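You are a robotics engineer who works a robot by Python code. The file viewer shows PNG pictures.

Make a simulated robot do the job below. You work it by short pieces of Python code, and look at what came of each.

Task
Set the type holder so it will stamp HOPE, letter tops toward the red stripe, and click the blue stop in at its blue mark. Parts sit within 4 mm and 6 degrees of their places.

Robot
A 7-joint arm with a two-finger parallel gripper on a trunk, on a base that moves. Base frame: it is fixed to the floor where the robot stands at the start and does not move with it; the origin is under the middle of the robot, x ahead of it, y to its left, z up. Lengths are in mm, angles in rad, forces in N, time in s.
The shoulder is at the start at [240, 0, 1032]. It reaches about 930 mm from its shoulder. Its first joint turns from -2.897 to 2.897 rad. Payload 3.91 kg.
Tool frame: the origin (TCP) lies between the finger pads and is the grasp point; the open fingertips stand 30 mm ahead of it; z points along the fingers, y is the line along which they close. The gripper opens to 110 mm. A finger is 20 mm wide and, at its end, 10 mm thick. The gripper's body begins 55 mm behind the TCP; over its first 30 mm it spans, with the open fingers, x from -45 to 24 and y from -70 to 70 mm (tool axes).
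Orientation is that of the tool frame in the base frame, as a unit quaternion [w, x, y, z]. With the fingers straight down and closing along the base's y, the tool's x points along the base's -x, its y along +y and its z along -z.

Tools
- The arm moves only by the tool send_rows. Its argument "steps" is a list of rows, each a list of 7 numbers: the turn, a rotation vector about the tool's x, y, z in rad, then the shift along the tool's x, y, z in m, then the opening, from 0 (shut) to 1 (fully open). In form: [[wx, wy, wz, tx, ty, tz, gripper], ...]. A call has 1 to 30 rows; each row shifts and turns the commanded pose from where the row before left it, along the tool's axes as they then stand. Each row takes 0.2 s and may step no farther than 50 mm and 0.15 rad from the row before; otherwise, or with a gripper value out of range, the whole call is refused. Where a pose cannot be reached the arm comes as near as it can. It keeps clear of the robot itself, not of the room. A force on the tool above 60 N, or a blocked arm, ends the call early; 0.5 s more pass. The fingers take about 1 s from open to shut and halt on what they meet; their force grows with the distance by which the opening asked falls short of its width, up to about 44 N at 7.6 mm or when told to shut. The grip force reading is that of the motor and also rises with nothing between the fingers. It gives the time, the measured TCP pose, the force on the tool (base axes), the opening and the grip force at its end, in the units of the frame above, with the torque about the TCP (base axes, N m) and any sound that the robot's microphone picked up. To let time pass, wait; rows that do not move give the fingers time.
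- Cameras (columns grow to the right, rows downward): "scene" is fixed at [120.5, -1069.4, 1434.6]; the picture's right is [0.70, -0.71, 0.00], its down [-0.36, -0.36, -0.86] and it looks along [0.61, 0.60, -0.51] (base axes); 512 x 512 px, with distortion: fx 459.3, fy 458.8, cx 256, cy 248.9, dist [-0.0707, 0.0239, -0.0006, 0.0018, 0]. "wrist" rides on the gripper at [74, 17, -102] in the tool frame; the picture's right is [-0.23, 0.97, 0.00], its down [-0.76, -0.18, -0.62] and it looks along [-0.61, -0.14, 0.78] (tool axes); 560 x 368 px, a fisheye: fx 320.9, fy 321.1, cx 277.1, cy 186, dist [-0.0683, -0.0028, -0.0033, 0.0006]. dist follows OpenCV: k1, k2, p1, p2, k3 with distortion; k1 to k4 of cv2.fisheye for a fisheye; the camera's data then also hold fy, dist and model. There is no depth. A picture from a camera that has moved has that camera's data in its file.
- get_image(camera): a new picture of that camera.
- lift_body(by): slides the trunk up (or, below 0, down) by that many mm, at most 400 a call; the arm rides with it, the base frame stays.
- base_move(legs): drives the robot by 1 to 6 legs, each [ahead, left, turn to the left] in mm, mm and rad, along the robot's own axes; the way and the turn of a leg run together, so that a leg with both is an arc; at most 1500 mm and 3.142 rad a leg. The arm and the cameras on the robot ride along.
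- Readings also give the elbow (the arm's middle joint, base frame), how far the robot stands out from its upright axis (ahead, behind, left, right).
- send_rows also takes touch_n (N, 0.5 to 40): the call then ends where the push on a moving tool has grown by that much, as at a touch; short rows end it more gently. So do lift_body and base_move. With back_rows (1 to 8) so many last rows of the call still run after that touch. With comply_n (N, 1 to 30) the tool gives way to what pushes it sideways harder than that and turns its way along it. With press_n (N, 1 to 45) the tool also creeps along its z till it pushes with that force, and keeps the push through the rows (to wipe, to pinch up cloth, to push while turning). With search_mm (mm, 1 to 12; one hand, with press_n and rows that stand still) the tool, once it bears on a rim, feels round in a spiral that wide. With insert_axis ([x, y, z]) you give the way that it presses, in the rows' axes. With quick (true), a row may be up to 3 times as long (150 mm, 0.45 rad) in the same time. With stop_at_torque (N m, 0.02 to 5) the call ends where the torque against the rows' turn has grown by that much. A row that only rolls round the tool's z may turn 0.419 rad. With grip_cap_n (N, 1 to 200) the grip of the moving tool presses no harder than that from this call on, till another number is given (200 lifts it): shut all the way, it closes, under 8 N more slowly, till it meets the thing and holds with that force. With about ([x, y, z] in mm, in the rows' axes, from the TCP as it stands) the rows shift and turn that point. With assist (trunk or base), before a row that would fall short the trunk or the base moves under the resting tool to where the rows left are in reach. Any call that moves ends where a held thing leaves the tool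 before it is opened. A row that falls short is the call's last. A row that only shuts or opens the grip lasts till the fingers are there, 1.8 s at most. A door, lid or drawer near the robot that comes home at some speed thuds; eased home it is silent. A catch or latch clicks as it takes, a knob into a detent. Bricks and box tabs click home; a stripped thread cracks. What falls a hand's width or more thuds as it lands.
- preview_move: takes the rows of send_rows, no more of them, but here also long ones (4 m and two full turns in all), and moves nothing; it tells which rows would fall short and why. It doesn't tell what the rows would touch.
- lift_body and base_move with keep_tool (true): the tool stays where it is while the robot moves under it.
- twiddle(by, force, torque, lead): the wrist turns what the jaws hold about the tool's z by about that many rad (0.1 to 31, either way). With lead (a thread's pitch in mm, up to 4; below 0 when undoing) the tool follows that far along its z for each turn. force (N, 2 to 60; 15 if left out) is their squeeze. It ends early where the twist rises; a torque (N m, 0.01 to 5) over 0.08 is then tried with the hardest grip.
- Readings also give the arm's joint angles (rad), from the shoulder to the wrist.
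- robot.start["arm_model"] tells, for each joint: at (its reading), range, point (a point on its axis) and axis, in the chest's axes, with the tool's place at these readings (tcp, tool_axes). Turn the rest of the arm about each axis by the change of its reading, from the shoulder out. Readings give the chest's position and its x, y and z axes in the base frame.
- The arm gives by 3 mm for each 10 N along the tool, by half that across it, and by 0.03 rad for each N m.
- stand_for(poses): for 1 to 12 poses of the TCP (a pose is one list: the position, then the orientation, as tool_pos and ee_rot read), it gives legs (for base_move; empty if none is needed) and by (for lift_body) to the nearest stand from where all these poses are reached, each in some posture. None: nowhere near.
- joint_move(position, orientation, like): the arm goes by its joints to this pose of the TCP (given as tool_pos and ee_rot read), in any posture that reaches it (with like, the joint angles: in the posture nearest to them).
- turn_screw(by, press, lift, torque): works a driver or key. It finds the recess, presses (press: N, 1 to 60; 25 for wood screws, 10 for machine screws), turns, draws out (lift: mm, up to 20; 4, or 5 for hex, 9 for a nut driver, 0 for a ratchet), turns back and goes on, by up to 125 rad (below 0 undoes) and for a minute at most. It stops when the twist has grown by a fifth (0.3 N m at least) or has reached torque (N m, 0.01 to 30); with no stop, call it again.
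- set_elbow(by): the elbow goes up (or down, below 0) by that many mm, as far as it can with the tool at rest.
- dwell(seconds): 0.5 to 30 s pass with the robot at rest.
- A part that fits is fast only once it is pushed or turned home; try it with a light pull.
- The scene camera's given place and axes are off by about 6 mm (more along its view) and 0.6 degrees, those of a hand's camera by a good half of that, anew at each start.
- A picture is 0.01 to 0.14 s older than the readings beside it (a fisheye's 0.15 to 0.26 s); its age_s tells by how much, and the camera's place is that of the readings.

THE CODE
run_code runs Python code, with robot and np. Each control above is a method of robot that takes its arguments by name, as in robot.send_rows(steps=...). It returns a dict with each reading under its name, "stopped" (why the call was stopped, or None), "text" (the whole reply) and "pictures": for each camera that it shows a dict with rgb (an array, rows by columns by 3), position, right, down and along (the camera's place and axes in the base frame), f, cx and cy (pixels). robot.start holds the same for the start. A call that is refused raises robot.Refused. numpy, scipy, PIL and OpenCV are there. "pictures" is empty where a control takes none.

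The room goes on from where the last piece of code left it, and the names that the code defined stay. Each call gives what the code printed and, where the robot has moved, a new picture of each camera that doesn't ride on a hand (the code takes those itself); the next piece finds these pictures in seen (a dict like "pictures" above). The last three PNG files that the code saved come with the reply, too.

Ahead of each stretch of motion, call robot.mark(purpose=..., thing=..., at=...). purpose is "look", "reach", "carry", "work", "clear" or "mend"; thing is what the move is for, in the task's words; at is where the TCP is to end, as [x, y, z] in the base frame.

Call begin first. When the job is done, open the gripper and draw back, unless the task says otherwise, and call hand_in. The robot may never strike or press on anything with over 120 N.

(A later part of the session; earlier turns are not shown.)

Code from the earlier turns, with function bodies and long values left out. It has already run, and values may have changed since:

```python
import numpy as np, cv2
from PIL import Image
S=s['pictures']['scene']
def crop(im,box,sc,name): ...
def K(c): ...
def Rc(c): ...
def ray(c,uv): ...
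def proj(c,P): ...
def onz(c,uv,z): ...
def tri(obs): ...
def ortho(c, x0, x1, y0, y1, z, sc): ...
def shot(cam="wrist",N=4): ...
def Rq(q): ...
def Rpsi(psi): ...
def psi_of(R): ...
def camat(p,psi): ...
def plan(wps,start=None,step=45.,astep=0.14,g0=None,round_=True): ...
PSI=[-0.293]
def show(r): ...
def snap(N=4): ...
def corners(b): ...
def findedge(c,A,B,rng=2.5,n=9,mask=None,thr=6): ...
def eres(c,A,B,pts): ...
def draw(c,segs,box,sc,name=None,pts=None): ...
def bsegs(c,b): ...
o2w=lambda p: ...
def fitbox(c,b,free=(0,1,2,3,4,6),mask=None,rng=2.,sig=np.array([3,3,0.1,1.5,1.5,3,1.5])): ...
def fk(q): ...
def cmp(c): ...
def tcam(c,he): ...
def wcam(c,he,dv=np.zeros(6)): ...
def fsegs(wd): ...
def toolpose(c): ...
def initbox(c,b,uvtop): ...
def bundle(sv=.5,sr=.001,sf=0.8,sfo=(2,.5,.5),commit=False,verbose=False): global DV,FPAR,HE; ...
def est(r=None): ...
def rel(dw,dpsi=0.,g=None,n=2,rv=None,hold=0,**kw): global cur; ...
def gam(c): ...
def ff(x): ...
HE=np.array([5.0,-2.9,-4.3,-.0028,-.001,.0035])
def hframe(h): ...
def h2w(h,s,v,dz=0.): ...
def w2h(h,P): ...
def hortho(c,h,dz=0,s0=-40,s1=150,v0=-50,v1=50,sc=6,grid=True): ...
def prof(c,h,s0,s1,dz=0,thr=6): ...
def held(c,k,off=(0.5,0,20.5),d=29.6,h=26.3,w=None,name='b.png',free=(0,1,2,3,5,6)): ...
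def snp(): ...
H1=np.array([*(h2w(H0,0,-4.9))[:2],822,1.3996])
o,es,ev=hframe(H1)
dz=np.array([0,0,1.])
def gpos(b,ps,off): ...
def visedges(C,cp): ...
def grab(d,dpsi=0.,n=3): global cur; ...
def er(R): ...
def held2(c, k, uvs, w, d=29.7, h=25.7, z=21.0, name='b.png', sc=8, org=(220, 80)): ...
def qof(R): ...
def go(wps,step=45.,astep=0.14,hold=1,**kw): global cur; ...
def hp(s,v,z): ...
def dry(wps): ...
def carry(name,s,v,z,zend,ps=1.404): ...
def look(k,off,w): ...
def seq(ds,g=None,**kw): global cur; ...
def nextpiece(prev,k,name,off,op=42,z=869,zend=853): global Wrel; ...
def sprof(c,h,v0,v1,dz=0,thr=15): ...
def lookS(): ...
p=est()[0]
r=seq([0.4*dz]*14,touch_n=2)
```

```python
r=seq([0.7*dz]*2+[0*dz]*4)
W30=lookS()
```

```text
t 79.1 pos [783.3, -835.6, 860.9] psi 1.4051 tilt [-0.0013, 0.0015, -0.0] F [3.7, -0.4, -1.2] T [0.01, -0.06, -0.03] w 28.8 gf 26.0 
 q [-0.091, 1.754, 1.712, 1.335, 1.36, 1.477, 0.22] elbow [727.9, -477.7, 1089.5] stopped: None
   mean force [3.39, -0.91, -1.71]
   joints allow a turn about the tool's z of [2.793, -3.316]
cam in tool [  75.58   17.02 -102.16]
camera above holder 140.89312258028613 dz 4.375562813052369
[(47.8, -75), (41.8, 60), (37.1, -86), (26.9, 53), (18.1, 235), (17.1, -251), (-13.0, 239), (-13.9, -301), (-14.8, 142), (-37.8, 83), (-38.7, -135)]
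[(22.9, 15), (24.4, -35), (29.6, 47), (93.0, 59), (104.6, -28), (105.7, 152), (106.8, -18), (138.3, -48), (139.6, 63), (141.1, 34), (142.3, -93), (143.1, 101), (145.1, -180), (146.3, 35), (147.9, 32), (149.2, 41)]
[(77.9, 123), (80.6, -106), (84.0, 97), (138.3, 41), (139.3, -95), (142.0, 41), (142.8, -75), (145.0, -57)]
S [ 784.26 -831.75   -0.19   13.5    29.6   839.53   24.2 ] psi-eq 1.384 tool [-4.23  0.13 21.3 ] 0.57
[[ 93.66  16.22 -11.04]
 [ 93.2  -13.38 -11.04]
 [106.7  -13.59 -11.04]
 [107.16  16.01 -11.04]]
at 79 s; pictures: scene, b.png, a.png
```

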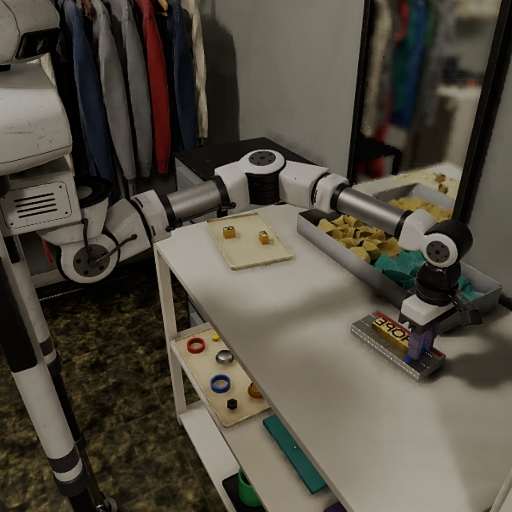

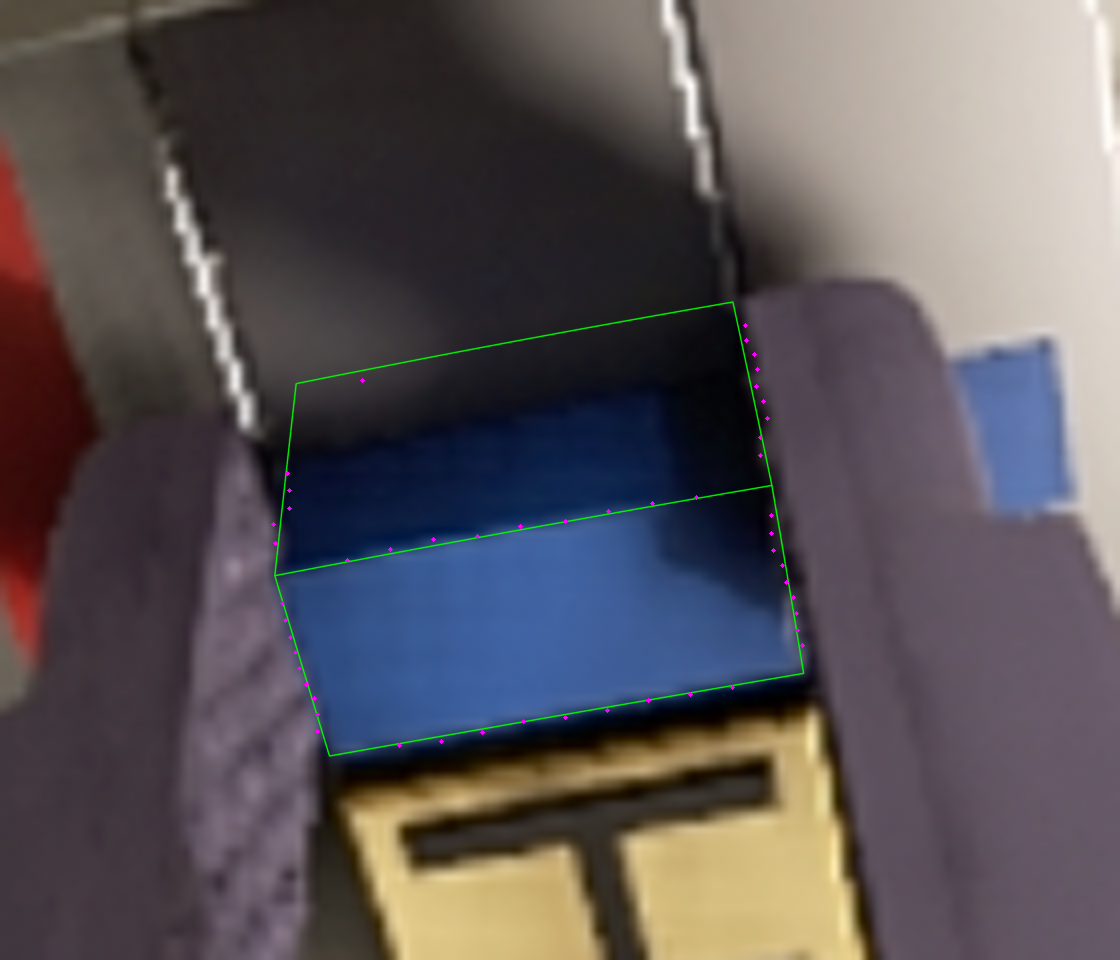

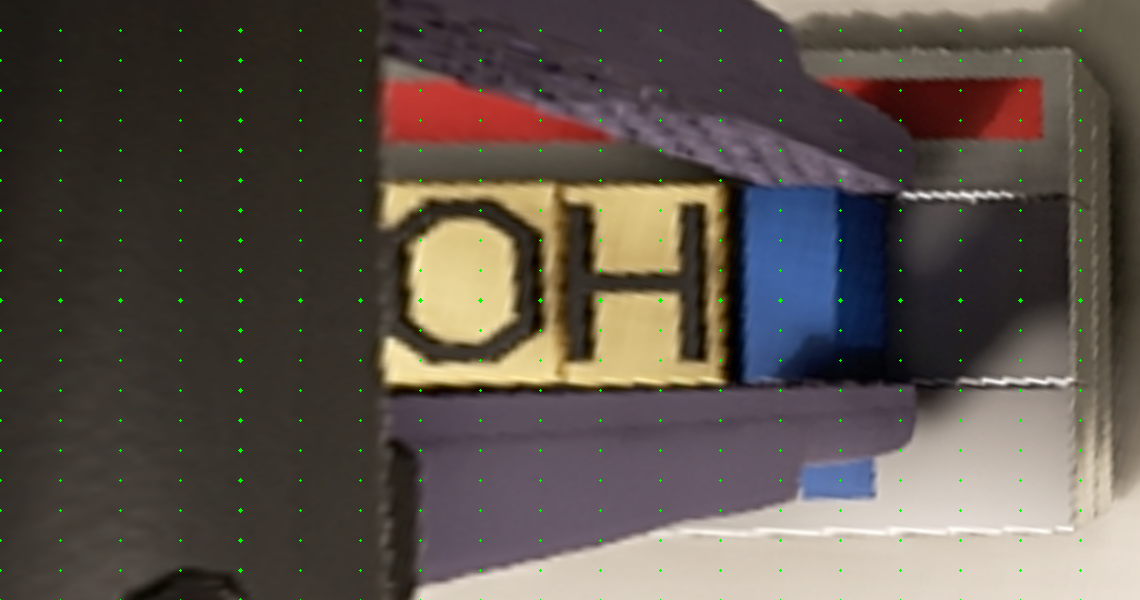

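```python
e=hp(75,0,965)
robot.mark(purpose="clear",thing="blue stop",at=e)
seq([[0,0,0]],g=50)
p=est()[0]
go([([p[0],p[1],895],PSI[0],60),(e,PSI[0],110)])
W31=snp(); c31=wcam(W31,HE)
pr=prof(c31,H1,115,130,thr=30);print(pr)
hi=min(pr,key=lambda x:abs(x[0]-41) if x[1]>0 else 99)[0]; lo=min(pr,key=lambda x:abs(x[0]+39.5) if x[1]<0 else 99)[0]
cz=w2h(H1,c31['position'])[2]; dzz=cz-cz*80.5/(hi-lo); print(dzz)
print('mark',sprof(c31,H1,-31,-20,dz=dzz,thr=40)); print('tops',sprof(c31,H1,-8,8,dz=dzz+13,thr=25))
Image.fromarray(np.vstack([hortho(gam(c31),H1,dz=dzz,grid=False),hortho(gam(c31),H1,dz=dzz+14)])).save('a.png')
S3=shot('scene'); Image.fromarray(np.hstack([cv2.resize(np.ascontiguousarray(x['rgb'][190:400,190:470]),None,fx=3,fy=3,interpolation=cv2.INTER_CUBIC) for x in (S,S3)])).save('b.png')
crop(gam(S3)['rgb'],(340,295,460,395),8,'c.png')
```

```text
t 79.9 pos [781.5, -835.3, 863.3] psi 1.4051 tilt [-0.0013, 0.0015, -0.0] F [0.2, -0.6, -0.5] T [0.02, -0.04, 0.0] w 50.0 gf 0.1 
 q [-0.091, 1.756, 1.712, 1.339, 1.358, 1.477, 0.216] elbow [731.2, -480.0, 1093.0] stopped: None
   mean force [1.48, -0.3, -0.81]
   joints allow a turn about the tool's z of [2.793, -3.316]
t 81.2 pos [787.9, -807.1, 963.4] psi 1.4051 tilt [-0.0031, -0.0026, 0.0] F [0.7, -0.9, 0.2] T [-0.01, 0.02, 0.0] w 109.8 gf 0.0 
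 q [-0.164, 1.89, 1.599, 1.351, 1.255, 1.609, 0.251] elbow [721.8, -453.8, 1144.8] stopped: None
   joints allow a turn about the tool's z of [2.793, -3.316]
landing err [ 1.09 -0.52 -1.18]
cam in tool [  75.24   15.13 -102.75]
[(53.4, -77), (43.4, 68), (38.5, 42), (28.0, -42), (19.5, 77), (18.0, -102), (-12.4, 72), (-13.5, -104), (-14.8, 48), (-38.1, 60)]
-103.02244954174148
mark [(63.3, -41), (124.8, -84)]
tops [(-27.6, -104), (-22.4, 132), (-19.9, -60), (-17.7, 34), (-16.0, -66), (-11.1, 68), (12.6, -47), (18.2, 77), (20.6, -103), (22.5, 53), (24.8, -112), (29.5, 117), (49.4, -134), (54.0, 133), (57.3, -129), (60.7, 89), (81.1, -64), (86.6, 26), (128.7, 51), (130.2, -102)]
at 81 s; pictures: scene, a.png, b.png, c.png
```

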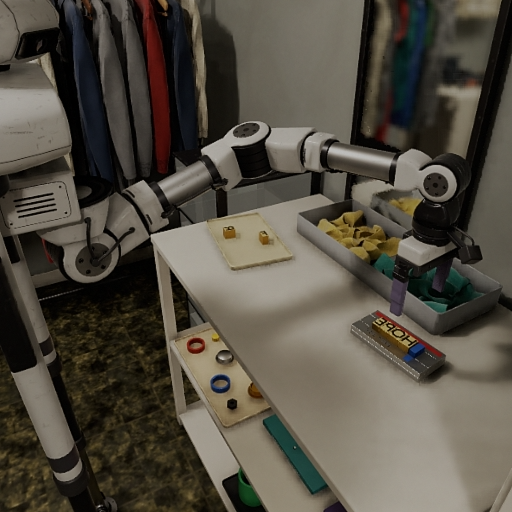

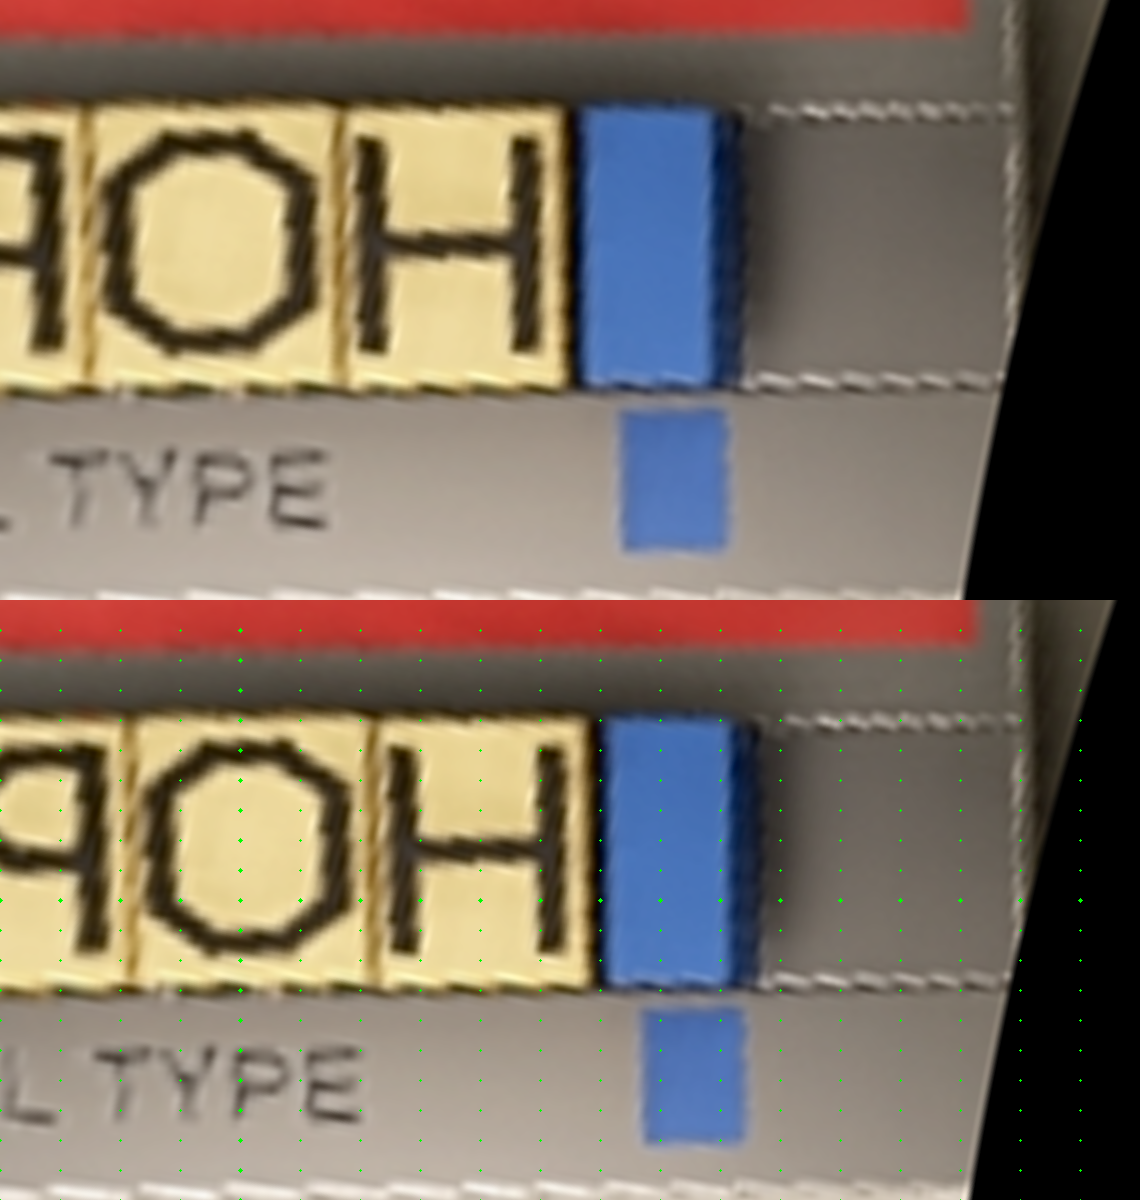

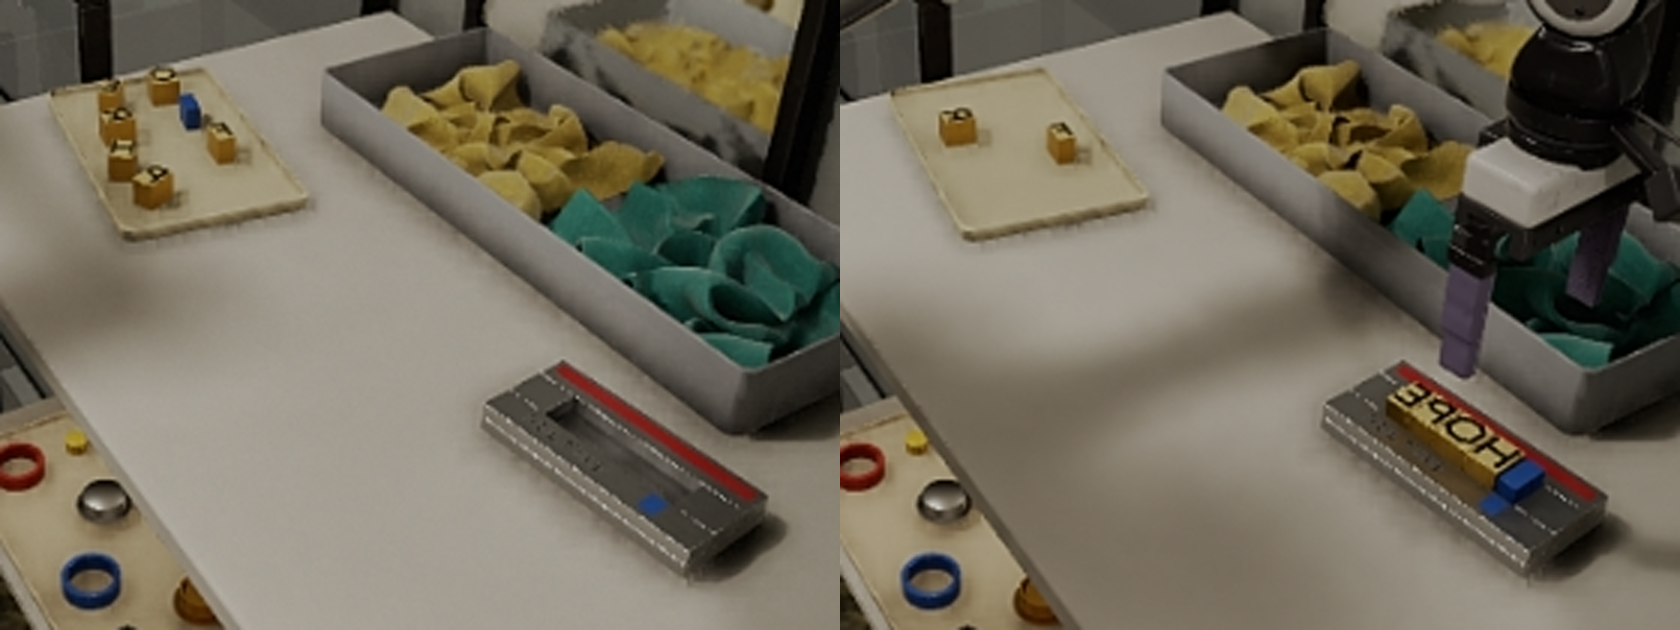

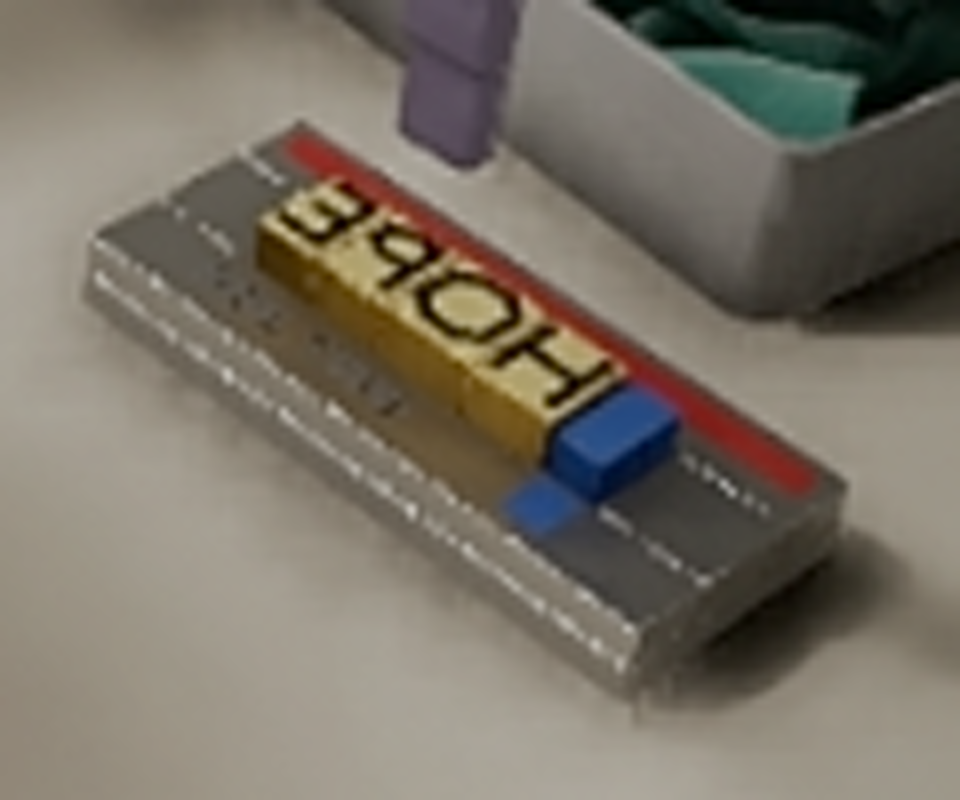

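Request:
hand_in()

```text
Handed in.
```

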